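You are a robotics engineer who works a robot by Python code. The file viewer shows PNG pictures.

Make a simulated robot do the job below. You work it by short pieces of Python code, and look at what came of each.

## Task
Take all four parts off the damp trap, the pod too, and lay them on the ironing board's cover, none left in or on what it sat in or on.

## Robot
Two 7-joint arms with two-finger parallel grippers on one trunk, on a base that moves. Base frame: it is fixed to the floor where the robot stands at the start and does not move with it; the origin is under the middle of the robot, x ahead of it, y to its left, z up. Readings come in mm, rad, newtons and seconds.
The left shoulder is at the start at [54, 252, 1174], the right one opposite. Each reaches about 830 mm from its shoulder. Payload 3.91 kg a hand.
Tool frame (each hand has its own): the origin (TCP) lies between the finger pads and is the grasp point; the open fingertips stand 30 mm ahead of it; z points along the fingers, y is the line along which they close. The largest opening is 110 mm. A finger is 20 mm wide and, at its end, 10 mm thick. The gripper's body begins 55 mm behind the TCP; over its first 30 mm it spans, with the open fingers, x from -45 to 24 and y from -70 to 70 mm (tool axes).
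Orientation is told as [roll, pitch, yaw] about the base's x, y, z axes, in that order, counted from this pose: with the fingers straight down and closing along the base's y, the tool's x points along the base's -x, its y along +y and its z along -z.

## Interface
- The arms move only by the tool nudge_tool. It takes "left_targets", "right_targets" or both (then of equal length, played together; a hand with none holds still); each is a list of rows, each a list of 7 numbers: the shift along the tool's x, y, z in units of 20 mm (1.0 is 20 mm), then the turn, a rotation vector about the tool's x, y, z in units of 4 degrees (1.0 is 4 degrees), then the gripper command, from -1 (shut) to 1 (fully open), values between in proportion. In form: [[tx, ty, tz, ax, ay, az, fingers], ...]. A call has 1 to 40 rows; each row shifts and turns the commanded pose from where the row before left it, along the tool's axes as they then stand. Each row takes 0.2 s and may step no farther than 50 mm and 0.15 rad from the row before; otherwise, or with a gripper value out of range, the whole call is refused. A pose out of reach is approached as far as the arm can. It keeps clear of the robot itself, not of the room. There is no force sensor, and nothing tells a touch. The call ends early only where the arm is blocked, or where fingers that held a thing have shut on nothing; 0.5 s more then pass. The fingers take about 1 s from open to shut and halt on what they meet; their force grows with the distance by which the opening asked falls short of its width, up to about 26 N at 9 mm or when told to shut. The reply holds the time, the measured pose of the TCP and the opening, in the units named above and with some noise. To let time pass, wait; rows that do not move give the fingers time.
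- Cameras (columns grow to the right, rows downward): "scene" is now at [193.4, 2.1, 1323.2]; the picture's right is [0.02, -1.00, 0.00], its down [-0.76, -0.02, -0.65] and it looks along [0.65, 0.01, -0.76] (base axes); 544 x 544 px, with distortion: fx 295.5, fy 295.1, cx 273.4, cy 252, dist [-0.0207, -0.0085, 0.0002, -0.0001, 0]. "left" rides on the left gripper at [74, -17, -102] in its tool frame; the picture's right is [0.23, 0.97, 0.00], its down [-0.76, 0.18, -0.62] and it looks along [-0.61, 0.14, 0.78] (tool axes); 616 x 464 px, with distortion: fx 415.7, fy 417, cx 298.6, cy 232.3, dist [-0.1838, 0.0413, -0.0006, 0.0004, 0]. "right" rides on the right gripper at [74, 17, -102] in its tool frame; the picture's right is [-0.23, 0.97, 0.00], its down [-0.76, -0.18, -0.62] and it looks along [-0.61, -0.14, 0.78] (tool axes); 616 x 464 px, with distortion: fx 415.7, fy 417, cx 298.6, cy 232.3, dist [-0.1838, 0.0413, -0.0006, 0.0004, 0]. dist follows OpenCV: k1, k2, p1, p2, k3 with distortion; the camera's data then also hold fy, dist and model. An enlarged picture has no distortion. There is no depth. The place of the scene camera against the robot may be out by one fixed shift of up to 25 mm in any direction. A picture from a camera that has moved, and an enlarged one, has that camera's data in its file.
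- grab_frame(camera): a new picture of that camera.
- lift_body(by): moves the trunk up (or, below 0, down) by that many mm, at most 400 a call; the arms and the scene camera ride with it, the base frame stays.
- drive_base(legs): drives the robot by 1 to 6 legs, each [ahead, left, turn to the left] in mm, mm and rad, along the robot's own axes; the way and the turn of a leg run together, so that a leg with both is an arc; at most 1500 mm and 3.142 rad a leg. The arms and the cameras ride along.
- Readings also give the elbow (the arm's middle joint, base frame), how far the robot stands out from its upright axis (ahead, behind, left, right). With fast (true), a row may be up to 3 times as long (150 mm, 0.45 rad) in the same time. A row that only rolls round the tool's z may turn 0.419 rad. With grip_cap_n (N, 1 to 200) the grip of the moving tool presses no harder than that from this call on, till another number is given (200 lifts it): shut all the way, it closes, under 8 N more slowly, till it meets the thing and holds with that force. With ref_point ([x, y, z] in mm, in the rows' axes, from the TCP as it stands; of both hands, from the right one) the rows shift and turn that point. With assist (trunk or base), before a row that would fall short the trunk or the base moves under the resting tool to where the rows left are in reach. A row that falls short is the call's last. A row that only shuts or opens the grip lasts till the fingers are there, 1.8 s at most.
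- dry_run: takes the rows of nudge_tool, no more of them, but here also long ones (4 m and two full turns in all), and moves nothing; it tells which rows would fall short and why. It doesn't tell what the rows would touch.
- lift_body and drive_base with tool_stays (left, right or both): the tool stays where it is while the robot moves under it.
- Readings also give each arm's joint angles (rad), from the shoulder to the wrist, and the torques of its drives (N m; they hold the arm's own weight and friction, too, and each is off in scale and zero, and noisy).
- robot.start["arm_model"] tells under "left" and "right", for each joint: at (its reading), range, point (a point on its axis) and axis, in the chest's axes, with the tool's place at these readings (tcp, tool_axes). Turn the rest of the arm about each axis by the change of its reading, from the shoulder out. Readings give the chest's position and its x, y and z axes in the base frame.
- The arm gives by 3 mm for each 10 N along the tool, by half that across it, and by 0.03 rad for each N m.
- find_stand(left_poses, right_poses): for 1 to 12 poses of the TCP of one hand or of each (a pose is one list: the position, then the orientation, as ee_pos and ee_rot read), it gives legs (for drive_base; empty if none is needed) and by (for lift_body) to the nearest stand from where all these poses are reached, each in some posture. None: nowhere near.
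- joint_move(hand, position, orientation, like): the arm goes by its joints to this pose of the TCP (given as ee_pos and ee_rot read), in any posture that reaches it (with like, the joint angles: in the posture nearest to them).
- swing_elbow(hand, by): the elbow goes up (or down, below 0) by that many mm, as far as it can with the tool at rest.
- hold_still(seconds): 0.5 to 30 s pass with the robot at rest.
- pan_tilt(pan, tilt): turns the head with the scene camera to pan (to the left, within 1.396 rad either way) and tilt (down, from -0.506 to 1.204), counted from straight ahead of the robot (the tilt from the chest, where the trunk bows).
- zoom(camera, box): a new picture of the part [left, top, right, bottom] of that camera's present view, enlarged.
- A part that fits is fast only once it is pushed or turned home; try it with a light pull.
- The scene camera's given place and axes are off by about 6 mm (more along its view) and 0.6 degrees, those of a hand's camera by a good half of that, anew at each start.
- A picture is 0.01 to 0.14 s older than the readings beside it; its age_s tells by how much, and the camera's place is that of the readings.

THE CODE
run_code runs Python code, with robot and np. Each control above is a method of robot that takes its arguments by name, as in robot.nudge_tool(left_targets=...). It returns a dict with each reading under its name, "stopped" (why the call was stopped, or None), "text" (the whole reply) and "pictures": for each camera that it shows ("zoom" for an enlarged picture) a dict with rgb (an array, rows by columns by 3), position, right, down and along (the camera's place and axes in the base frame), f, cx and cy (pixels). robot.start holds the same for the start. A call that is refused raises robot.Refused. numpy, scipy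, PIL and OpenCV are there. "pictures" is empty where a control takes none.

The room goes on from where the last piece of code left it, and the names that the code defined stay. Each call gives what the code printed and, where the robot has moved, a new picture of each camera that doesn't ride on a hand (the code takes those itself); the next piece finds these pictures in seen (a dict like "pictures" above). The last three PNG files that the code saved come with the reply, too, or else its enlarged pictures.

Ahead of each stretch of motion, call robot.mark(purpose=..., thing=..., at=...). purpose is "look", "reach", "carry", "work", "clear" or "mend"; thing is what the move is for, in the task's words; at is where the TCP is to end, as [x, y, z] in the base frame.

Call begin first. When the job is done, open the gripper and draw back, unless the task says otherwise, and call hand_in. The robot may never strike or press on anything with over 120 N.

Request:
begin()

```text
The code runs in /workdir/runs/start0.
time: 0.0
left_ee_pos: [517.3, 217.5, 1205.7]
left_ee_rot: [-0.001, -0.001, 0.002]
left_grip_width: 110.2
left_joint angles: [2.45, 0.637, -1.623, 1.475, -1.204, 1.834, -2.264]
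left_joint torques: [16.69, -1.51, 6.91, -2.22, -0.21, -0.13, 0.06]
left_elbow: [309.9, 422.2, 1303.7]
right_ee_pos: [394.3, -179.6, 1251.3]
right_ee_rot: [0.001, 0.0, -0.001]
right_grip_width: 110.2
right_joint angles: [2.398, 0.675, -1.257, 1.833, -1.052, 2.011, -1.812]
right_joint torques: [16.02, -1.63, 3.8, 0.33, -0.08, 0.01, 0.24]
right_elbow: [303.8, -437.4, 1295.1]
trunk travel left (down, up): [-434.0, 81.0]
robot x, y, heading: [1.1, -0.2, -0.001]
stands out: [569.0, 280.0, 496.0, 511.0]
chest position: [35.7, 0.2, 1182.7]
chest axes: [[0.9208, 0.0, -0.39], [0.0, 1.0, 0.0], [0.39, 0.0, 0.9208]]
head pan, tilt: [0.021, 0.864]
at 0 s; pictures: scene
```

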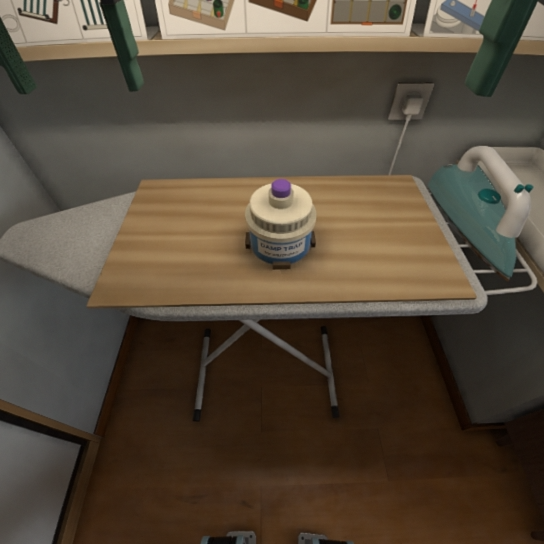

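```python
from PIL import Image
print(robot.start.keys())
p=robot.start['pictures']['scene']
print({k:v for k,v in p.items() if k!='rgb'})
z=robot.zoom(camera='scene',box=[225,165,335,275])
print(z['text'])
z=robot.zoom(camera='scene',box=[0,0,272,100])
z=robot.zoom(camera='scene',box=[272,0,544,100])
```

```text
dict_keys(['stopped', 'text', 'time', 'left_ee_pos', 'left_ee_rot', 'left_grip_width', 'left_joint angles', 'left_joint torques', 'left_elbow', 'right_ee_pos', 'right_ee_rot', 'right_grip_width', 'right_joint angles', 'right_joint torques', 'right_elbow', 'trunk travel left (down, up)', 'robot x, y, heading', 'stands out', 'chest position', 'chest axes', 'head pan, tilt', 'pictures', 'arm_model'])
{'position': array([ 193.4,    2.1, 1323.2]), 'right': array([ 0.0212, -0.9998,  0.    ]), 'down': array([-0.7597, -0.0161, -0.6501]), 'along': array([ 0.65  ,  0.0138, -0.7598]), 'f': 295.5, 'cx': 273.4, 'cy': 252.0, 'fy': 295.1, 'dist': array([-0.0207, -0.0085,  0.0002, -0.0001,  0.    ]), 'model': 'radial', 'age_s': 0.12}
4.93 times; it has an f, cx and cy of its own
at 0 s; pictures: 002_zoom.png, 003_zoom.png, 004_zoom.png
```

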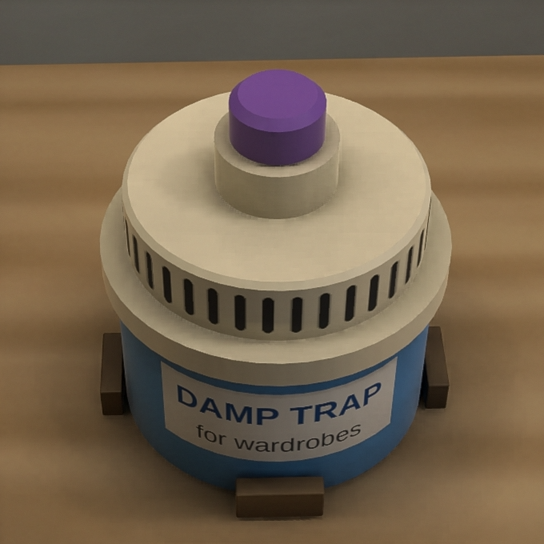

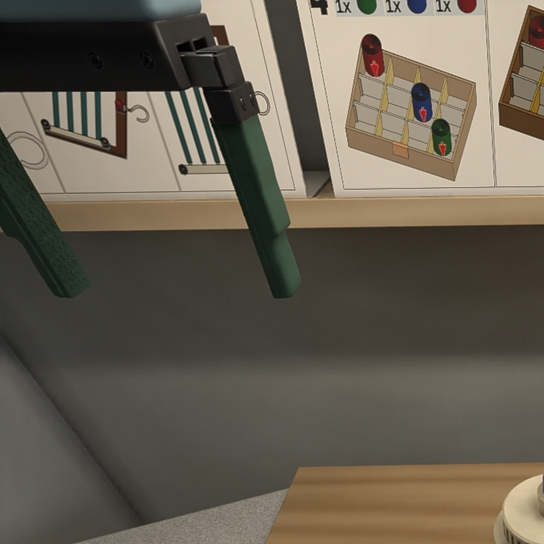

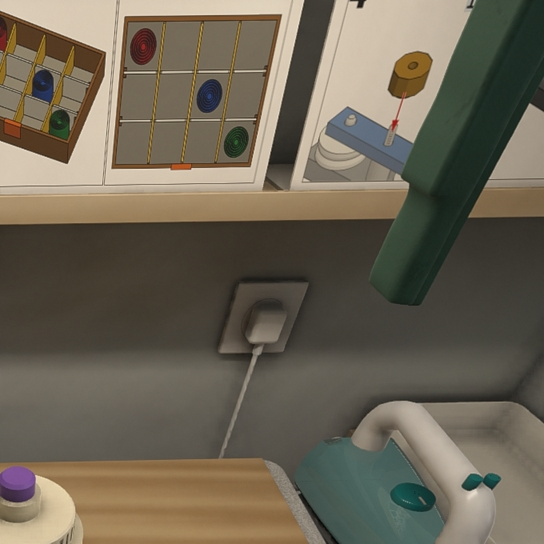

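```python
def save(p,name):
    Image.fromarray(np.asarray(p['rgb']).astype(np.uint8)).save(name)
L0=robot.grab_frame(camera='left')['pictures']['left']
R0=robot.grab_frame(camera='right')['pictures']['right']
save(L0,'L0.png');save(R0,'R0.png')
z=robot.zoom(camera='scene',box=[0,150,200,350]);save(z['pictures']['zoom'],'z.png')
print(robot.start['arm_model'])
```

```text
{'left': {'at': [2.45079, 0.63722, -1.62385, 1.4755, -1.20358, 1.83469, -2.26352], 'range': [[-1.15192, 2.96706], [-0.40143, 2.56563], [-2.56563, 2.56563], [0.03491, 2.51327], [-2.86234, 2.86234], [-2.00713, 2.00713], [-3.00197, 3.00197]], 'point': [[20.0, 182.0, 0.0], [20.0, 252.0, 0.0], [71.1, 311.4, 61.9], [203.0, 425.9, 218.9], [262.9, 373.0, 283.5], [360.3, 217.9, 384.0], [381.8, 217.9, 333.4]], 'axis': [[0.0, -1.0, 0.0], [-0.7708, 0.0, 0.6371], [-0.5121, -0.595, -0.6195], [0.7496, 0.0426, -0.6605], [-0.4662, 0.7424, -0.4812], [0.7076, 0.6393, 0.3008], [-0.391, -0.0003, 0.9204]], 'slides': [False, False, False, False, False, False, False], 'tcp': [434.6, 218.0, 209.1], 'tool_axes': [[-0.9204, -0.0009, -0.391], [-0.001, 1.0, -0.0001], [0.391, 0.0003, -0.9204]]}, 'right': {'at': [2.39791, 0.67544, -1.25734, 1.83277, -1.05278, 2.00992, -1.81165], 'range': [[-1.15192, 2.96706], [-0.40143, 2.56563], [-2.56563, 2.56563], [0.03491, 2.51327], [-2.86234, 2.86234], [-2.00713, 2.00713], [-3.00197, 3.00197]], 'point': [[20.0, -182.0, 0.0], [20.0, -252.0, 0.0], [72.8, -314.4, 57.3], [201.1, -437.8, 210.5], [221.0, -363.8, 279.0], [227.9, -180.2, 378.3], [249.4, -180.2, 327.7]], 'axis': [[0.0, -1.0, 0.0], [0.7359, 0.0, -0.6771], [0.5284, -0.6253, 0.5743], [-0.8306, -0.2407, 0.5022], [0.0329, 0.879, 0.4757], [-0.8942, 0.2385, -0.3787], [0.39, 0.0, -0.9208]], 'slides': [False, False, False, False, False, False, False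], 'tcp': [302.0, -180.1, 203.4], 'tool_axes': [[-0.9208, 0.0, -0.39], [0.0, 1.0, 0.0], [0.39, 0.0, -0.9208]]}}
at 0 s; pictures: L0.png, R0.png, z.png
```

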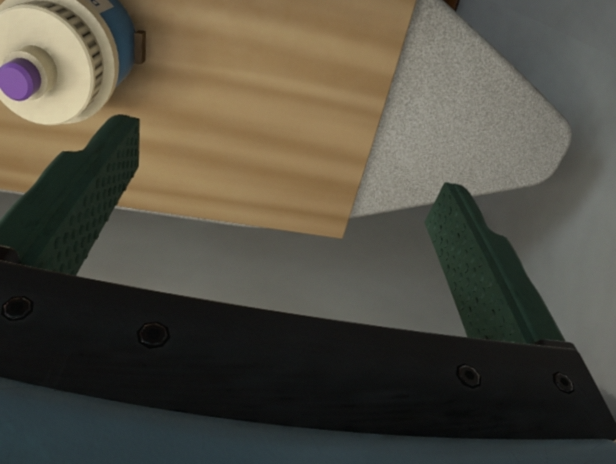

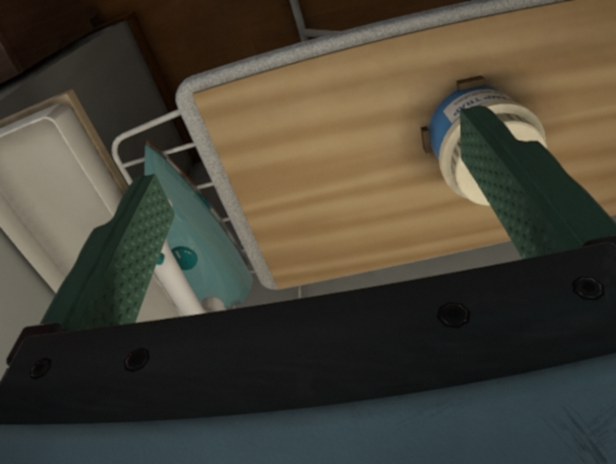

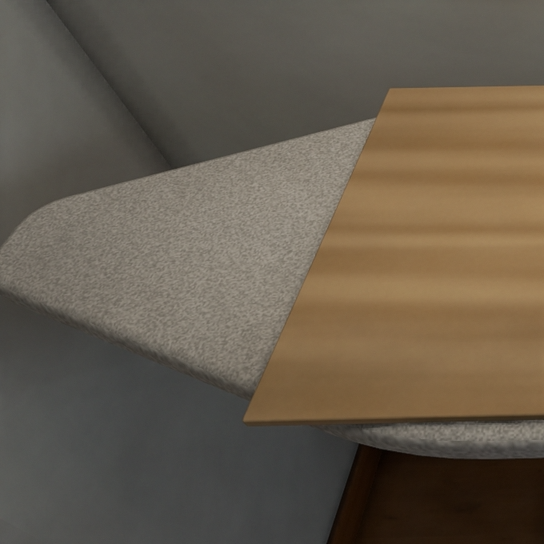

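```python
S0=robot.grab_frame(camera='scene')['pictures']['scene']
Z0=robot.zoom(camera='scene',box=[230,170,330,270])['pictures']['zoom']
ZL0=robot.zoom(camera='left',box=[0,0,170,130])['pictures']['zoom']
robot.mark(purpose='look',thing='the sheets on the wall',at=robot.start['right_ee_pos'])
r=robot.pan_tilt(pan=0.021,tilt=-0.05)
print(r['text'])
save(Z0,'Z0.png');save(ZL0,'ZL0.png')
```

```text
time: 1.6
left_ee_pos: [517.3, 217.5, 1205.7]
left_ee_rot: [-0.001, -0.001, 0.002]
left_grip_width: 110.2
left_joint angles: [2.45, 0.637, -1.623, 1.475, -1.204, 1.834, -2.264]
left_joint torques: [16.71, -1.26, 7.68, -2.09, -0.29, -0.19, 0.06]
left_elbow: [309.9, 422.2, 1303.7]
right_ee_pos: [394.3, -179.6, 1251.3]
right_ee_rot: [0.001, 0.0, -0.001]
right_grip_width: 110.2
right_joint angles: [2.398, 0.675, -1.257, 1.833, -1.052, 2.011, -1.812]
right_joint torques: [15.76, -1.69, 3.91, 0.49, -0.14, 0.02, 0.27]
right_elbow: [303.8, -437.4, 1295.1]
trunk travel left (down, up): [-434.0, 81.0]
robot x, y, heading: [1.1, -0.2, -0.001]
stands out: [569.0, 280.0, 496.0, 511.0]
chest position: [35.7, 0.2, 1182.7]
chest axes: [[0.9208, 0.0, -0.39], [0.0, 1.0, 0.0], [0.39, 0.0, 0.9208]]
head pan, tilt: [0.021, -0.049]
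at 2 s; pictures: scene, Z0.png, ZL0.png
```

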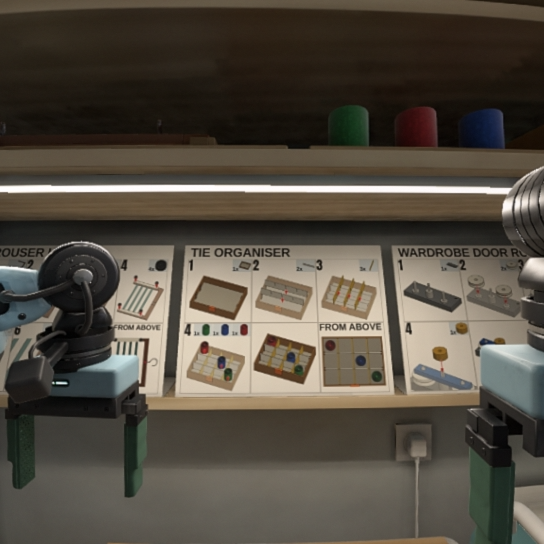

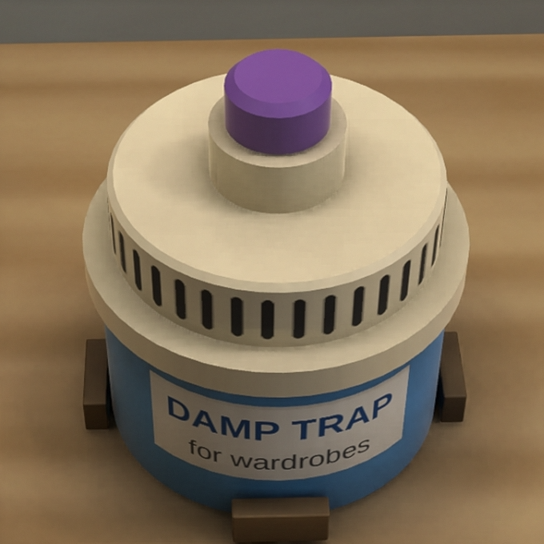

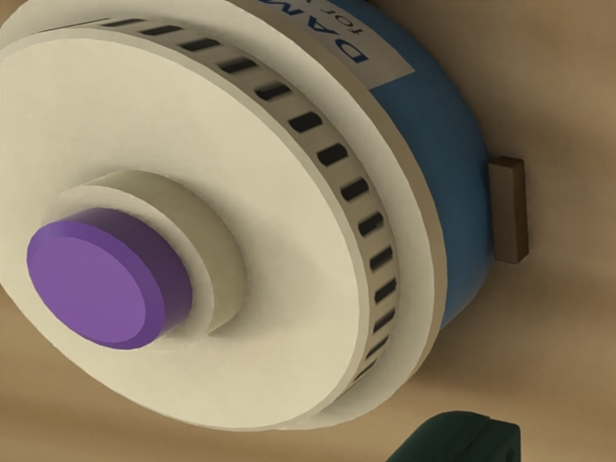

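```python
import cv2
from scipy.spatial.transform import Rotation as Rot
from scipy.optimize import least_squares
SUP=seen['scene']
robot.mark(purpose='look',thing='the damp trap',at=robot.start['right_ee_pos'])
r=robot.pan_tilt(pan=0.0,tilt=0.8)
def ray(p,u,v):
    f=p['f'];fy=p.get('fy',f)
    if p.get('dist') is not None:
        K=np.array([[f,0,p['cx']],[0,fy,p['cy']],[0,0,1.]])
        x,y=cv2.undistortPoints(np.array([[[u,v]]],float),K,np.array(p['dist'],float))[0,0]
    else: x,y=(u-p['cx'])/f,(v-p['cy'])/fy
    d=x*np.array(p['right'])+y*np.array(p['down'])+np.array(p['along'])
    return np.array(p['position'],float),d/np.linalg.norm(d)
def proj(p,P):
    P=np.atleast_2d(P)-np.array(p['position'])
    c=np.stack([P@np.array(p['right']),P@np.array(p['down']),P@np.array(p['along'])],1)
    f=p['f'];fy=p.get('fy',f)
    K=np.array([[f,0,p['cx']],[0,fy,p['cy']],[0,0,1.]])
    d=np.array(p['dist'],float) if p.get('dist') is not None else np.zeros(5)
    return cv2.projectPoints(c,np.zeros(3),np.zeros(3),K,d)[0][:,0]
def tri(*obs):
    A=np.zeros((3,3));b=np.zeros(3);rs=[ray(*o) for o in obs]
    for o,d in rs:
        M=np.eye(3)-np.outer(d,d);A+=M;b+=M@o
    X=np.linalg.solve(A,b)
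    return X,[np.linalg.norm(np.cross(X-o,d)) for o,d in rs]
def onz(p,u,v,z):
    o,d=ray(p,u,v);return o+d*(z-o[2])/d[2]
np.set_printoptions(precision=1,suppress=True)
print({k:v for k,v in Z0.items() if k!='rgb'})
print('pod',tri((Z0,278,77),(ZL0,87,295)))
print('far left corner',tri((S0,141,180),(L0,343,238)))
print('near right',tri((S0,476,297),(R0,194,92)))
print('far right',tri((S0,411,176),(R0,276,288)))
print('left block',tri((Z0,85,404),(ZL0,523,160)),tri((Z0,87,339),(ZL0,520,263)))
print('front block',tri((S0,281.5,265),(R0,470,83)))
```

```text
{'position': array([ 193.4,    2.1, 1323.2]), 'right': array([ 0., -1.,  0.]), 'down': array([-0.8, -0. , -0.7]), 'along': array([ 0.7,  0. , -0.8]), 'f': 1601.3, 'cx': 235.9, 'cy': 446.2, 'age_s': 0.12}
pod (array([ 579.4,    3.8, 1028.9]), [np.float64(9.452571044068822), np.float64(9.452571044068815)])
far left corner (array([743.6, 319.9, 920.4]), [np.float64(5.51954557293407), np.float64(5.519545572934164)])
near right (array([ 435.6, -299.8,  942.9]), [np.float64(0.1508894215892633), np.float64(0.15088942158921445)])
far right (array([ 730.9, -286.7,  947. ]), [np.float64(6.214649325090137), np.float64(6.214649325090261)])
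left block (array([558.3,  69.7, 907.8]), [np.float64(9.997602337541526), np.float64(9.997602337541641)]) (array([589.7,  70.1, 908.9]), [np.float64(8.399240558727634), np.float64(8.399240558727795)])
front block (array([501.6,  -9.2, 921.4]), [np.float64(6.367540868546575), np.float64(6.3675408685466195)])
at 3 s; pictures: scene
```

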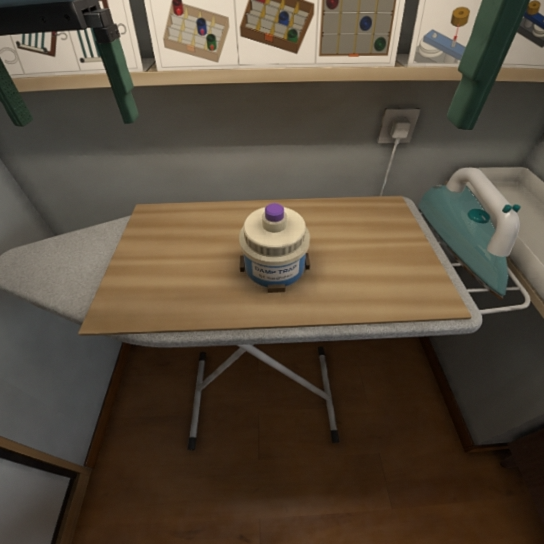

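```python
S1=seen['scene']
ZA=robot.zoom(camera='scene',box=[0,20,150,170])['pictures']['zoom']
ZB=robot.zoom(camera='scene',box=[410,20,544,154])['pictures']['zoom']
def Rtool(rot):
    return Rot.from_euler('xyz',rot).as_matrix()@np.diag([-1.,1,-1])
for h,Z in (('left',ZA),('right',ZB)):
    P=np.array(r[h+'_ee_pos']);R=Rtool(r[h+'_ee_rot'])
    im=np.array(Z['rgb']).astype(np.uint8).copy()
    im=np.clip(im*1.6,0,255).astype(np.uint8)
    for s in (1,-1):
        pts=np.array([[10,55*s,30],[10,65*s,30],[-10,65*s,30],[-10,55*s,30]])@R.T+P
        uv=proj(Z,pts);print(h,s,pts,uv)
        cv2.polylines(im,[uv.round().astype(np.int32)],True,(255,0,0),1)
    Image.fromarray(im).save(h+'_f.png')
```

```text
left 1 [[ 507.2  272.4 1175.6]
 [ 507.2  282.4 1175.6]
 [ 527.2  282.5 1175.6]
 [ 527.2  272.5 1175.7]] [[139.  470.9]
 [109.2 471. ]
 [143.5 443.9]
 [172.1 443.9]]
left -1 [[ 507.4  162.5 1175.7]
 [ 507.5  152.5 1175.8]
 [ 527.5  152.5 1175.8]
 [ 527.4  162.5 1175.8]] [[466.3 470.1]
 [496.1 470. ]
 [514.5 443. ]
 [486.  443.1]]
right 1 [[ 384.3 -124.6 1221.4]
 [ 384.3 -114.6 1221.4]
 [ 404.3 -114.6 1221.4]
 [ 404.3 -124.6 1221.4]] [[142.7 597.4]
 [ 90.9 597.4]
 [ 53.7 546.8]
 [102.2 546.8]]
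right -1 [[ 384.1 -234.6 1221.2]
 [ 384.1 -244.6 1221.2]
 [ 404.1 -244.6 1221.2]
 [ 404.1 -234.6 1221.2]] [[712.4 597.9]
 [764.2 597.9]
 [684.6 547.3]
 [636.1 547.2]]
at 3 s; pictures: left_f.png, right_f.png
```

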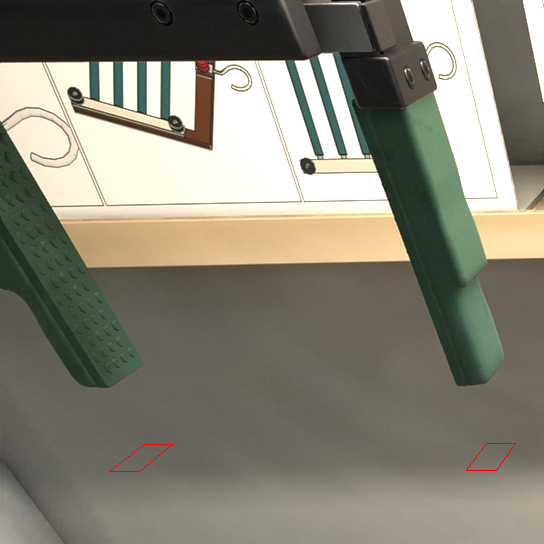

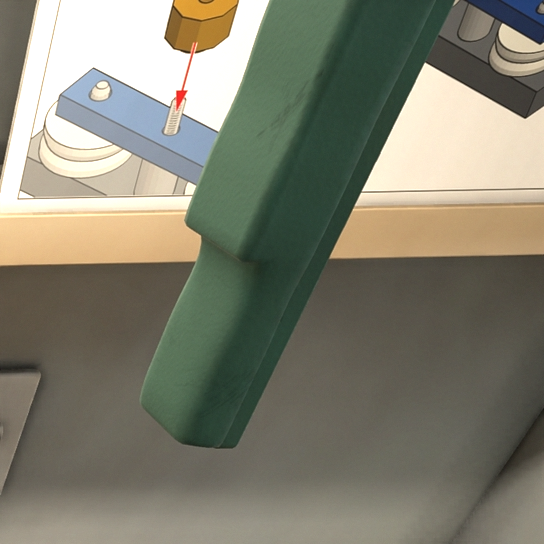

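```python
def corr(p,dt,dr):
    q=dict(p);R=Rot.from_rotvec(dr).as_matrix()
    q['position']=np.array(p['position'])+dt
    for k in('right','down','along'):q[k]=R@np.array(p[k])
    return q
fing=[(ZA,[507.2,272.4,1175.6],(108,387)),(ZA,[527.2,272.5,1175.7],(143,364)),(ZA,[507.4,162.5,1175.7],(457,385)),(ZA,[527.5,152.5,1175.8],(506,360)),
(ZB,[384.3,-124.6,1221.4],(236,447)),(ZB,[404.3,-114.6,1221.4],(137,401))]
# sharper corner pictures
C={}
for n,(cam,u,v) in dict(sFL=('scene',135,205),sNL=('scene',80,333),sNR=('scene',470,318),sFR=('scene',404,197),lFL=('left',343,238),rNR=('right',194,92),rFR=('right',276,288),rT=('right',470,120)).items():
    w=20 if n!='rT' else 70
    C[n]=robot.zoom(camera=cam,box=[u-w,v-w,u+w,v+w])['pictures']['zoom']
print({k:v['rgb'].shape for k,v in C.items()})
def tile(ns,name):
    ims=[np.clip(C[n]['rgb']*1.3,0,255).astype(np.uint8) for n in ns]
    Image.fromarray(np.vstack([np.hstack(ims[:2]),np.hstack(ims[2:])])).save(name)
tile(['sFL','sFR','sNL','sNR'],'a.png');tile(['lFL','rNR','rFR','rT'],'b.png')
```

```text
{'sFL': (544, 544, 3), 'sNL': (544, 544, 3), 'sNR': (544, 544, 3), 'sFR': (544, 544, 3), 'lFL': (462, 616, 3), 'rNR': (462, 616, 3), 'rFR': (462, 616, 3), 'rT': (462, 616, 3)}
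at 3 s; pictures: a.png, b.png
```

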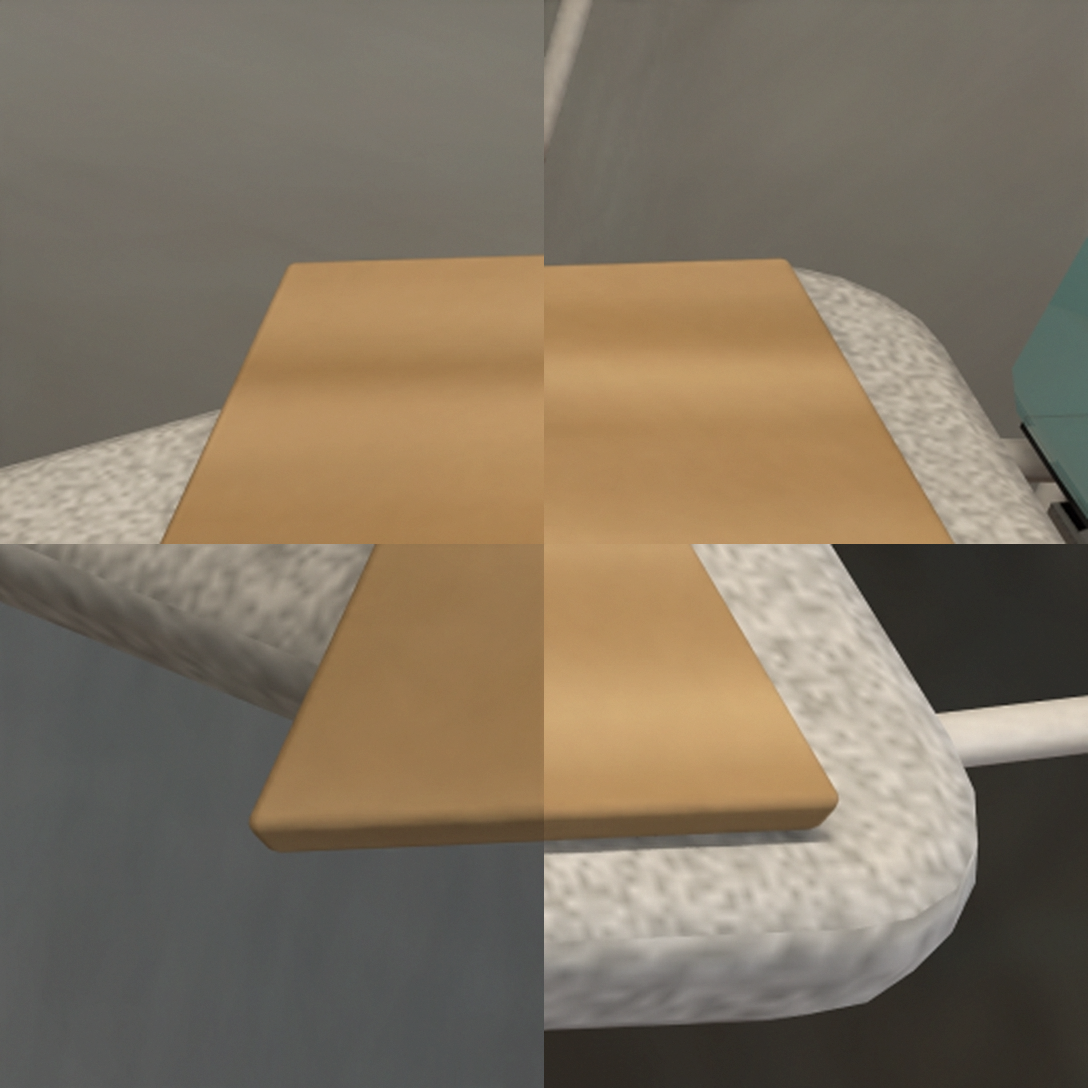

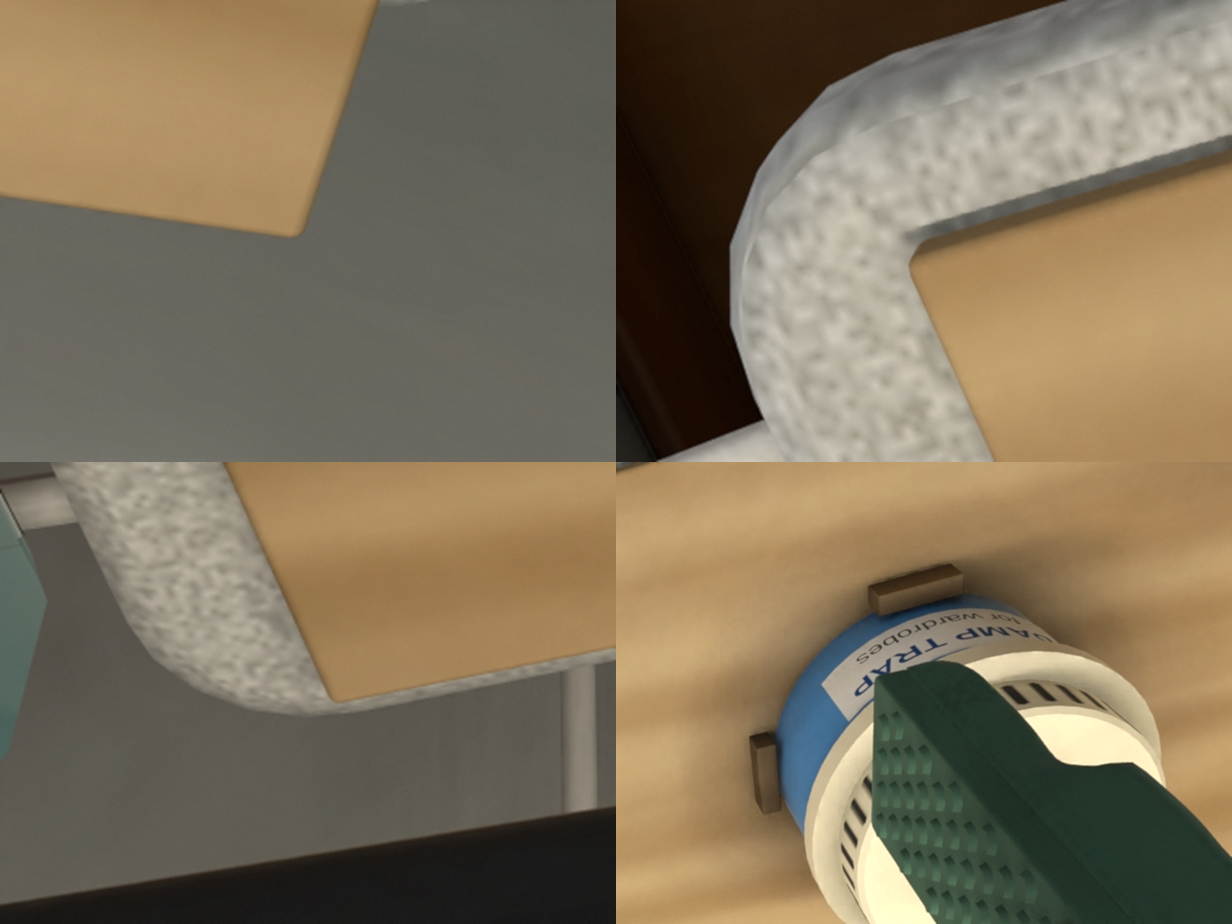

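```python
obs={ 'FL':[('s',C['sFL'],290,263),('l',C['lFL'],302,238)],
'FR':[('s',C['sFR'],788-544,259),('r',C['rFR'],334,703-462)],
'NR':[('s',C['sNR'],840-544,800-544),('r',C['rNR'],907-616,261)],
'NL':[('s',C['sNL'],249,825-544)],
'pod':[('s',Z0,278,77),('l',ZL0,87,295)],
'lb1':[('s',Z0,84,404),('l',ZL0,520,165)],
'fb1':[('s',Z0,329,513),('r',C['rT'],877-616,597-462)],
'fb2':[('s',Z0,232,515),('r',C['rT'],963-616,574-462)],
'rb1':[('s',Z0,466,396),('r',C['rT'],754-616,747-462)],
'rb2':[('s',Z0,457,332),('r',C['rT'],761-616,814-462)],
}
names=list(obs)
def unpack(x):
    cams={k:(x[6*i:6*i+3],x[6*i+3:6*i+6]/1000) for i,k in enumerate('slr')}
    return cams,dict(zip(names,x[18:].reshape(-1,3)))
def res(x):
    cams,P=unpack(x);e=[]
    for n in names:
        for k,p,u,v in obs[n]:
            e+=list((proj(corr(p,*cams[k]),P[n])[0]-[u,v])/p['f']/0.002)
    for p,X,uv in fing:
        e+=list((proj(corr(p,*cams['s']),np.array(X))[0]-uv)/p['f']/0.005)
    zs=np.array([P[n][2] for n in('FL','FR','NR','NL')]);e+=list((zs-zs.mean())/0.3)
    zs=np.array([P[n][2] for n in('lb1','fb1','fb2','rb1','rb2')]);e+=list((zs-zs.mean())/0.5)
    e+=list(cams['s'][0]/20)+list(cams['s'][1]/0.008)
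    for k in 'lr':e+=list(cams[k][0]/2.5)+list(cams[k][1]/0.005)
    return np.array(e)
x0=np.r_[np.zeros(18),np.concatenate([onz(*obs[n][0][1:],1020 if n=='pod' else 915) for n in names])]
s=least_squares(res,x0);cams,P=unpack(s.x)
print(s.cost,s.x[:18].reshape(3,6));print(P);print(s.fun)
```

```text
6.578311959366661 [[ -1.2   4.2 -27.3   4.7   2.7   1.9]
 [ -0.7  -0.1  -2.8  -0.1   0.8   0.4]
 [  0.7  -0.2   1.1   0.7  -2.   -3.9]]
{'FL': array([774.2, 338.3, 872.3]), 'FR': array([ 804.6, -312.7,  872.3]), 'NR': array([ 459.1, -327.4,  872.3]), 'NL': array([429. , 322.2, 872.3]), 'pod': array([ 578.5,    3.5, 1010.1]), 'lb1': array([558.7,  70.5, 884.8]), 'fb1': array([513.7, -14.6, 884.8]), 'fb2': array([512.3,  17. , 884.8]), 'rb1': array([565.6, -63. , 884.8]), 'rb2': array([597.3, -61.7, 884.8])}
[ 0.2 -0.1  0.2 -0.1 -0.2 -0.1 -0.3 -0.1 -0.1 -0.3 -0.1 -0.2 -0.   0.
  0.9 -1.1  0.6 -0.6 -1.3  0.9 -0.9  0.5 -0.   0.2  0.   0.1 -0.1  0.1
 -0.   0.1  0.3  0.4  0.3  0.3  0.  -0.1  0.  -0.   0.2  0.1  0.4 -0.3
 -0.6  0.1 -0.   0.   0.5  0.1 -0.5  0.2  0.   0.  -0.   0.  -0.   0.
  0.   0.  -0.  -0.1  0.2 -1.4  0.6  0.3  0.2 -0.3 -0.  -1.1 -0.   0.2
  0.1  0.3 -0.1  0.4  0.1 -0.4 -0.8]
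at 3 s; pictures: none, as the robot has not moved
```

```python
Zc=corr(Z0,*cams['s']);ZLc=corr(ZL0,*cams['l']);ZRc=corr(C['rT'],*cams['r'])
def fitcirc(p,pts,c):
    def f(x):
        return [np.linalg.norm(onz(p,u,v,x[0])[:2]-c)-x[1] for u,v in pts]
    s=least_squares(f,[950,40]);return s.x,s.fun
c=np.array([578,3.7])
print('pod top',fitcirc(Zc,[(278,116),(224,88),(332,88)],c))
print('pod at socket',fitcirc(Zc,[(278,153),(226,122),(329,122)],c))
print('socket top',fitcirc(Zc,[(278,168),(208,122),(347,122)],c))
print('socket bottom',fitcirc(Zc,[(277,213),(210,168),(345,168)],c))
print('lid top',fitcirc(Zc,[(275,292),(107,175),(447,175)],c))
print('lid bottom',fitcirc(Zc,[(275,347),(108,235),(445,228)],c))
print('rim top',fitcirc(Zc,[(275,373),(83,238),(469,238)],c))
print('rim bottom',fitcirc(Zc,[(275,393),(87,275),(465,275)],c))
print('tub bottom',fitcirc(Zc,[(232,508),(330,503),(112,400),(440,395)],c))
print('L lid top',fitcirc(ZLc,[(366,280),(240,430),(100,29),(250,90),(330,400)],c))
print('L rim top',fitcirc(ZLc,[(434,290),(300,428),(370,110),(240,10),(400,390)],c))
print('L socket top',fitcirc(ZLc,[(214,290),(110,184),(170,210),(190,340)],c))
def circ(c,r,z,n=90):
    t=np.linspace(0,2*np.pi,n);return np.c_[c[0]+r*np.cos(t),c[1]+r*np.sin(t),np.full(n,z)]
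def overlay(p,cs,name,gain=1.2):
    im=np.clip(np.array(p['rgb'])*gain,0,255).astype(np.uint8).copy()
    for X in cs:
        for q in proj(p,X):
            if abs(q).max()<5000: cv2.circle(im,(int(round(q[0])),int(round(q[1]))),1,(255,0,0),-1)
    Image.fromarray(im).save(name)
```

```text
pod top (array([1007.6,   16. ]), array([-0. ,  0.6, -0.6]))
pod at socket (array([993.7,  15.4]), array([-0. ,  0.5, -0.5]))
socket top (array([947.3,  53. ]), array([-19.5,   9.4,  10.1]))
socket bottom (array([926.5,  53.7]), array([-19.1,   9.1,  10. ]))
lid top (array([973.1,  52.6]), array([-0. ,  0.4, -0.4]))
lid bottom (array([951.5,  53.8]), array([-0. ,  0.3, -0.2]))
rim top (array([948.8,  61.8]), array([-0. ,  0.4, -0.4]))
rim bottom (array([939.7,  61.6]), array([-0. ,  0.4, -0.3]))
tub bottom (array([878. ,  58.2]), array([ 0.6, -0.5, -0.5,  0.5]))
L lid top (array([971.5,  52.2]), array([-0.8,  0.4,  0. ,  1.1, -0.7]))
L rim top (array([948.1,  61.7]), array([-0.6,  0. ,  1.1, -1. ,  0.5]))
L socket top (array([989.1,  20. ]), array([-1.1,  0.5,  0.7, -0.1]))
at 3 s; pictures: none, as the robot has not moved
```

```python
c=np.array([578,3.3])
cs=[circ(c,*a) for a in [(15.7,1007.6),(21.5,991),(21.5,975),(53,973),(53,950),(61.7,949),(61.7,940),(57,872)]]
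overlay(Zc,cs,'a.png');overlay(ZLc,cs,'b.png');overlay(ZRc,cs,'c.png')
```

```text
at 3 s; pictures: a.png, b.png, c.png
```

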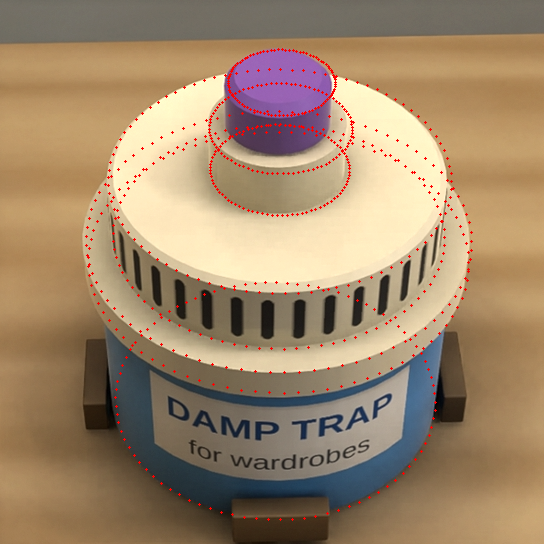

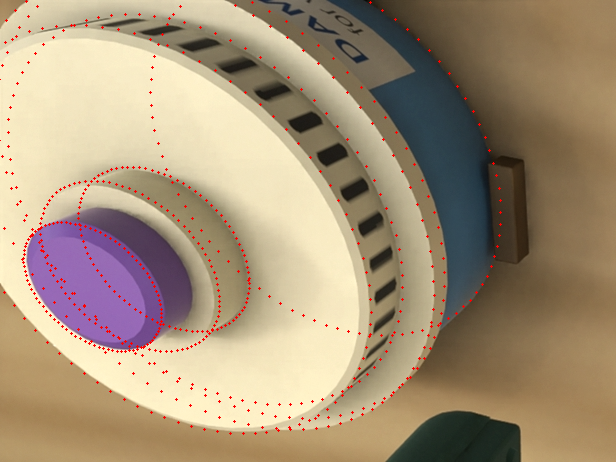

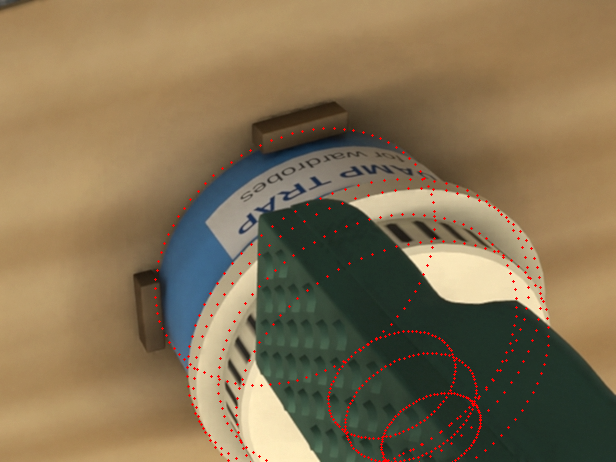

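```python
from scipy.interpolate import splprep,splev
state=dict(r)
def pose(h): return np.array(state[h+'_ee_pos'],float),Rtool(state[h+'_ee_rot'])
def rounded(pts,rad):
    pts=[np.array(p,float) for p in pts];out=[pts[0]]
    for i in range(1,len(pts)-1):
        a,b,c_=pts[i-1],pts[i],pts[i+1]
        rr=rad[i-1] if hasattr(rad,'__len__') else rad
        la,lc=np.linalg.norm(a-b),np.linalg.norm(c_-b)
        ra=min(rr,la*(1 if i==1 else .5));rc=min(rr,lc*(1 if i==len(pts)-2 else .5))
        A=b+(a-b)/la*ra;Cc=b+(c_-b)/lc*rc
        for t in np.linspace(0,1,15):out.append((1-t)**2*A+2*t*(1-t)*b+t*t*Cc)
    out.append(pts[-1]);out=np.array(out)
    s=np.r_[0,np.cumsum(np.linalg.norm(np.diff(out,axis=0),axis=1))]
    return out,s
def mkrows(h,wps,rot=(0,0,0),g0=1,g1=None,speed=150,rad=40,start=None,nmin=3,gspan=(0,1),rspan=(0,1)):
    P0,R0_=pose(h) if start is None else start
    out,s=rounded([P0]+list(wps),rad)
    R1=Rtool(rot);rv=Rot.from_matrix(R0_.T@R1).as_rotvec()
    n=int(max(nmin,np.ceil(s[-1]*1.5/(speed*.2)),np.ceil(np.linalg.norm(rv)*1.5/0.13/(rspan[1]-rspan[0]))));n=min(n,40)
    if g1 is None:g1=g0
    rows=[];Pp,Rp=P0,R0_
    for i in range(1,n+1):
        t=i/n;u=3*t*t-2*t**3
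        Pn=np.array([np.interp(u*s[-1],s,out[:,k]) for k in range(3)])
        ur=np.clip((u-rspan[0])/(rspan[1]-rspan[0]),0,1)
        Rn=R0_@Rot.from_rotvec(rv*ur).as_matrix()
        ug=np.clip((u-gspan[0])/(gspan[1]-gspan[0]),0,1)
        rows.append([float(v) for v in np.r_[Rp.T@(Pn-Pp)/20,np.degrees(Rot.from_matrix(Rp.T@Rn).as_rotvec())/4,g0+(g1-g0)*ug]])
        Pp,Rp=Pn,Rn
    return rows
def G(w):return w/55-1
def run(h,rows,**k):
    global state
    rr=robot.nudge_tool(**{h+'_targets':rows},**k);state=dict(rr)
    print('t',rr['time'],'stop',rr['stopped'],rr[h+'_ee_pos'],rr[h+'_ee_rot'],'w',rr[h+'_grip_width'],'\n q',rr[h+'_joint angles'],'\n tau',rr[h+'_joint torques'])
    return rr
rows=mkrows('left',[[578,3.5,1130],[578,3.5,1065]],g0=1,g1=G(60),speed=200,rad=60)
print(len(rows),robot.dry_run(left_targets=rows)['text'])
st=(np.array([578,3.5,1065.]),Rtool([0,0,0]))
for tgt in([578,3.5,930],[510,130,915],[660,150,925],[620,250,925],[520,250,925],[580,-150,925]):
    print(tgt,robot.dry_run(left_targets=rows+mkrows('left',[tgt],start=st,speed=240))['text'])
```

```text
11 every row is in reach
[578, 3.5, 930] every row is in reach
[510, 130, 915] every row is in reach
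[660, 150, 925] every row is in reach
[620, 250, 925] every row is in reach
[520, 250, 925] every row is in reach
[580, -150, 925] left hand would fall short: row 16, 17, 18 (row 16: the arm would meet the robot's body; short by 44.0 mm and 0.0 rad; no clear posture reaches the last pose from here; it does with the base 100.0 mm ahead and 0.0 to the left; it does with the tool turned by [0.0, -0.524, 0.0] rad about the base axes; with assist the robot looks for a place from which the rows are in reach)
at 3 s; pictures: scene
```

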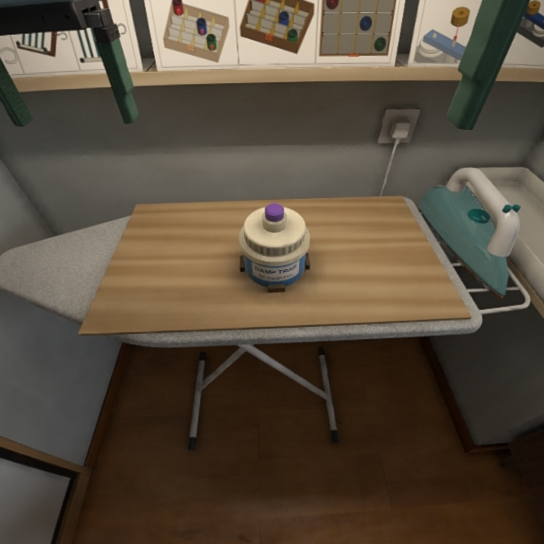

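```python
robot.mark(purpose='reach',thing='the pod',at=[578,3.5,1024])
rr=run('left',rows)
print(rr['pictures'].keys())
L1=robot.grab_frame(camera='left')['pictures']['left']
Z1=robot.zoom(camera='scene',box=[205,150,345,290])['pictures']['zoom']
def tips(h):
    P_,R_=pose(h);w=state[h+'_grip_width']/2;o=[]
    for s_ in(1,-1):
        q=np.array([[10,w*s_,30],[10,(w+10)*s_,30],[-10,(w+10)*s_,30],[-10,w*s_,30],[10,w*s_,30]])
        o.append(np.vstack([np.linspace(q[i],q[i+1],6) for i in range(4)])@R_.T+P_)
    return o
overlay(corr(L1,*cams['l']),cs+tips('left'),'a.png');overlay(corr(Z1,*cams['s']),cs+tips('left'),'b.png')
```

```text
t 5.7 stop None [576.8, 3.5, 1063.0] [0.001, -0.002, 0.004] w 60.7 
 q [2.192, 0.058, -1.705, 1.047, -1.323, 1.578, -2.162] 
 tau [19.59, 2.52, 6.68, -1.06, -0.31, -0.25, 0.11]
dict_keys([])
at 6 s; pictures: scene, a.png, b.png
```

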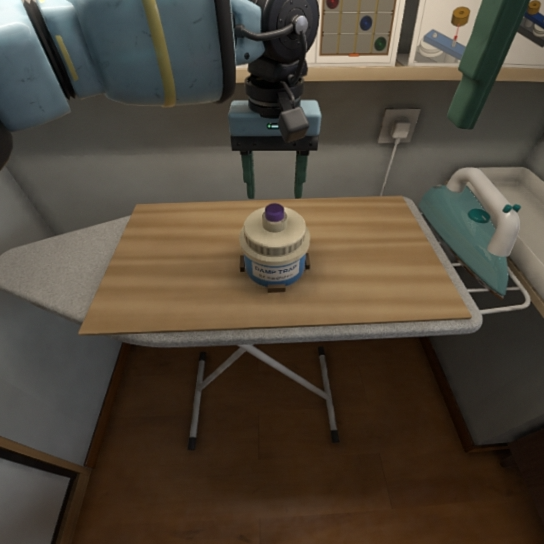

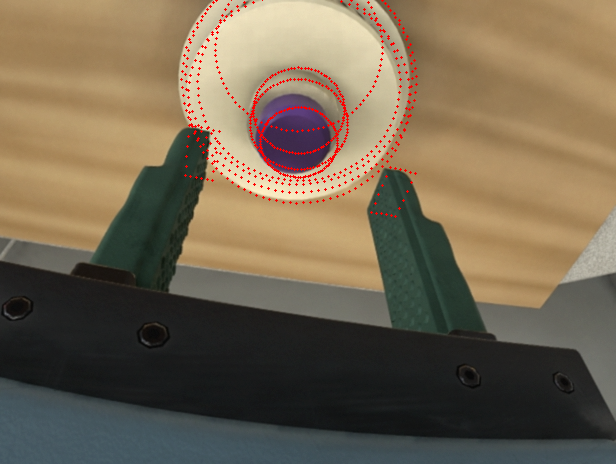

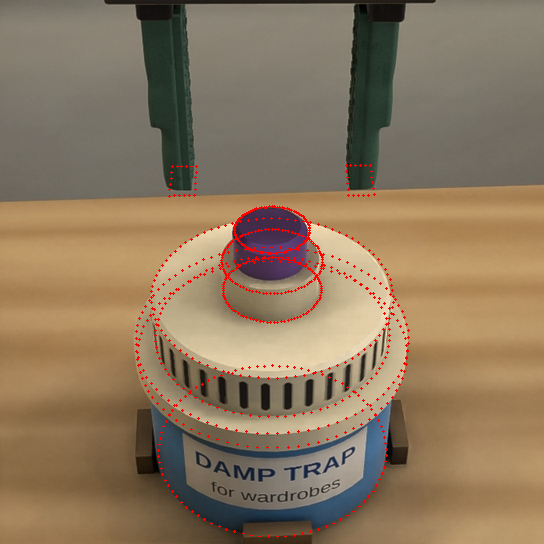

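```python
rows=mkrows('left',[[577.5,2.8,1023.5]],g0=G(60),g1=G(48),speed=90)
rows+=[[0,0,0,0,0,0,-1]]
rr=run('left',rows)
def pics(h='left',box=(205,150,345,290)):
    Hh=robot.grab_frame(camera=h)['pictures'][h]
    Z=robot.zoom(camera='scene',box=list(box))['pictures']['zoom']
    Hh=corr(Hh,*cams[h[0]]);Z=corr(Z,*cams['s'])
    overlay(Hh,[],'a.png');overlay(Z,[],'b.png');return Hh,Z
L2,Z2=pics()
```

```text
t 7.4 stop None [578.1, 3.7, 1025.6] [0.002, 0.002, -0.005] w 30.6 
 q [2.135, 0.063, -1.726, 1.066, -1.356, 1.529, -2.162] 
 tau [20.15, 1.92, 6.03, -0.9, -0.1, -0.26, 0.11]
at 7 s; pictures: scene, a.png, b.png
```

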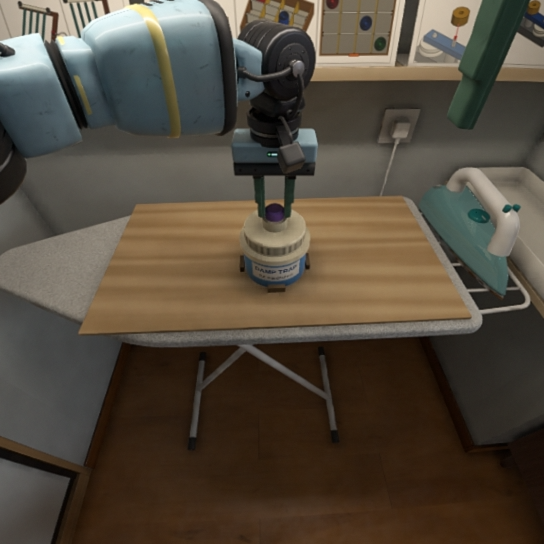

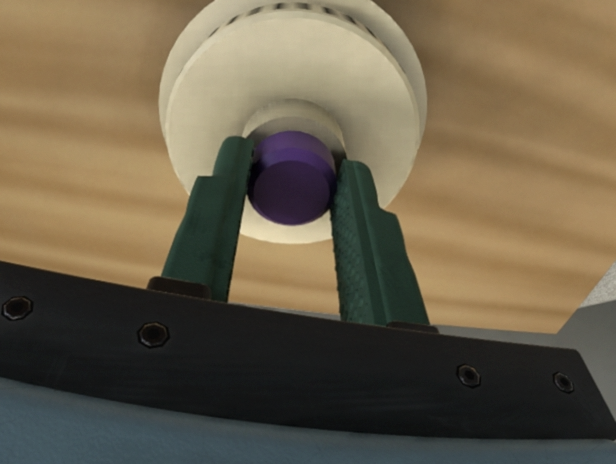

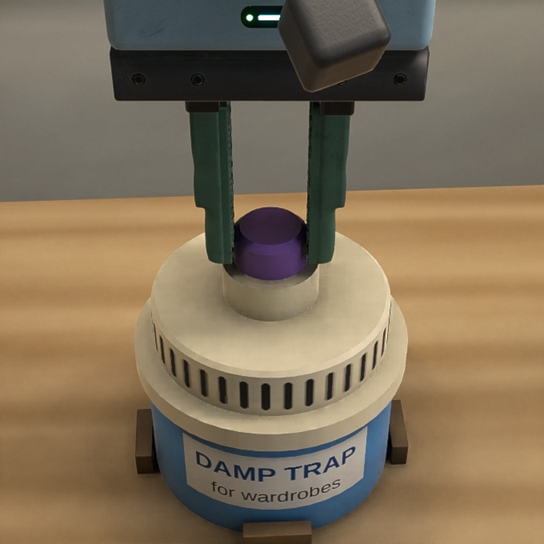

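```python
cmd={'left':(np.array([578.7,2.8,1025.5]),Rtool([-.001,.002,-.004])),'right':pose('right')}
def apply(st,rows):
    P_,R_=st
    for w in rows:
        P_=P_+R_@np.array(w[:3])*20;R_=R_@Rot.from_rotvec(np.radians(np.array(w[3:6])*4)).as_matrix()
    return P_,R_
def go(h,wps,extra=(),kw={},**k):
    rows=mkrows(h,wps,start=cmd[h],**k)+list(extra)
    rr=run(h,rows,**kw)
    cmd[h]=apply(cmd[h],rows) if rr['stopped'] is None else pose(h)
    if rr['stopped'] is not None or 'short' in rr['text']:print(rr['text'])
    return rr
robot.mark(purpose='carry',thing='the pod',at=[500,130,921])
go('left',[[578.7,2.8,1065]],g0=-1,speed=70)
L3,Z3=pics()
```

```text
t 8.7 stop None [578.4, 2.8, 1064.6] [0.002, 0.003, -0.005] w 30.6 
 q [2.189, 0.051, -1.691, 1.03, -1.326, 1.593, -2.178] 
 tau [21.77, 1.81, 7.85, -1.82, -0.13, -0.12, 0.05]
at 9 s; pictures: scene, a.png, b.png
```

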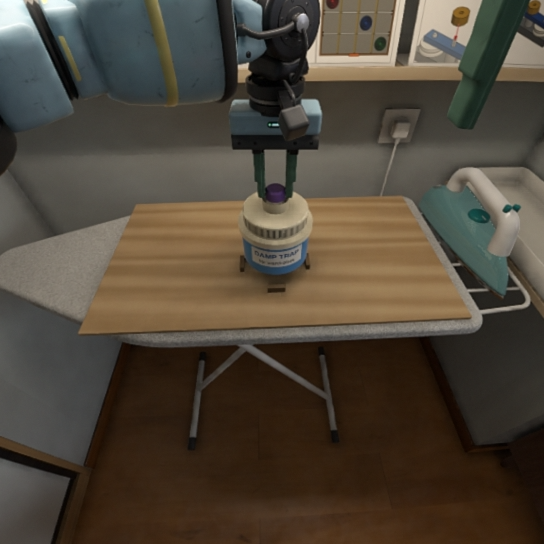

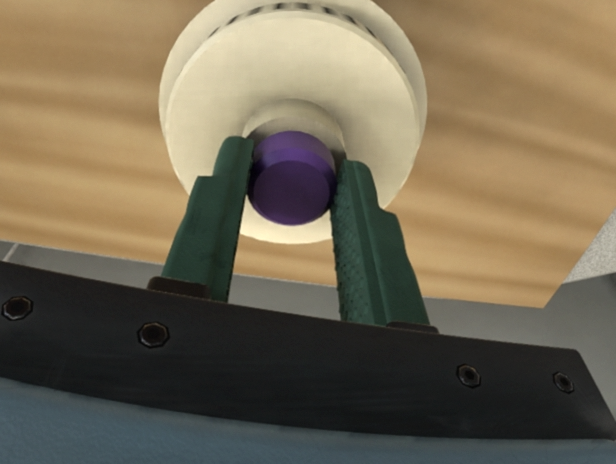

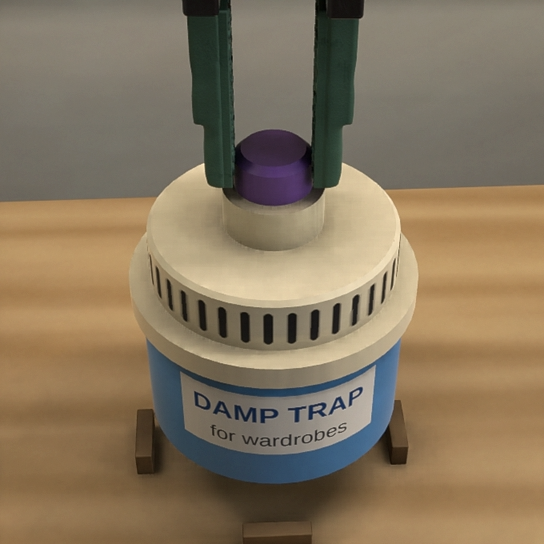

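```python
ZR3=corr(robot.zoom(camera='right',box=[400,60,590,220])['pictures']['zoom'],*cams['r'])
Z3b=corr(robot.zoom(camera='scene',box=[230,190,325,285])['pictures']['zoom'],*cams['s'])
overlay(ZR3,[],'c.png')
overlay(Z3b,[],'d.png')
robot.mark(purpose='mend',thing='the damp trap',at=[578.3,3.3,1025.5])
go('left',[[578.7,2.8,1025.5]],rot=(-.001,.002,-.004),g0=-1,speed=50)
Z4=corr(robot.zoom(camera='scene',box=[205,150,345,290])['pictures']['zoom'],*cams['s'])
overlay(Z4,[],'e.png')
```

```text
t 10.1 stop None [578.9, 6.8, 1034.2] [-0.009, 0.0, -0.003] w 31.0 
 q [2.14, 0.072, -1.707, 1.068, -1.361, 1.536, -2.161] 
 tau [11.86, -1.83, 3.09, 1.35, 0.28, -1.19, 0.09]
at 10 s; pictures: scene, c.png, d.png, e.png
```

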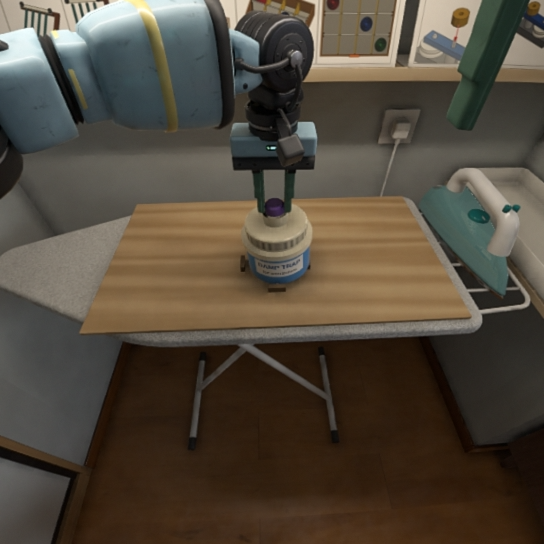

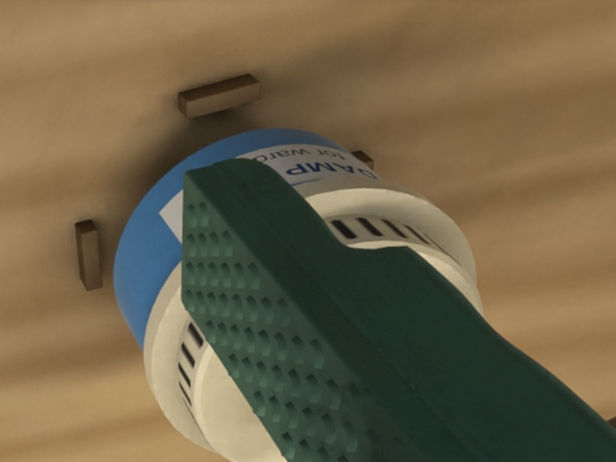

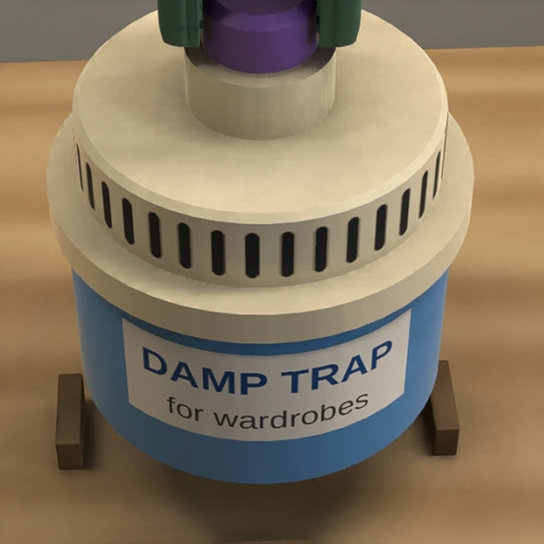

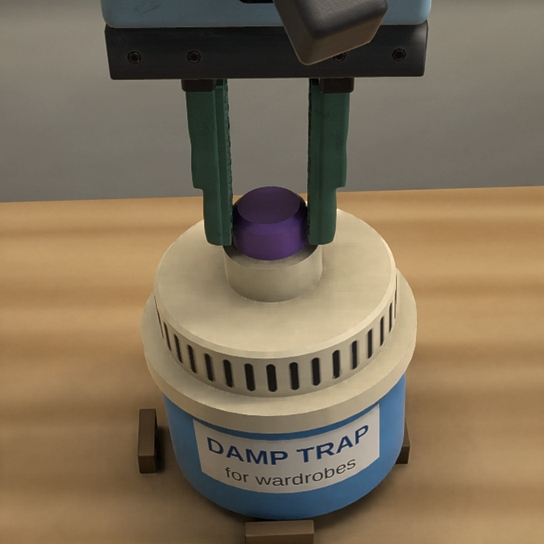

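```python
go('left',[[578.5,5.0,1043]],rot=(0,0,-.002),g0=-1,speed=50)
Z5=corr(robot.zoom(camera='scene',box=[228,200,324,296])['pictures']['zoom'],*cams['s'])
ZR5=corr(robot.zoom(camera='right',box=[400,50,540,190])['pictures']['zoom'],*cams['r'])
L5=corr(robot.grab_frame(camera='left')['pictures']['left'],*cams['l'])
dz=state['left_ee_pos'][2]-1025.6
cs5=[X+[0,0.7,dz] for X in cs]
overlay(Z5,cs5,'a.png');overlay(ZR5,cs5,'b.png');overlay(L5,[],'c.png')
```

```text
t 11.1 stop None [577.6, 6.2, 1041.5] [0.002, 0.005, -0.008] w 31.0 
 q [2.154, 0.066, -1.702, 1.061, -1.353, 1.56, -2.168] 
 tau [22.18, 2.09, 7.97, -1.28, -0.12, -0.29, 0.03]
at 11 s; pictures: scene, a.png, b.png, c.png
```

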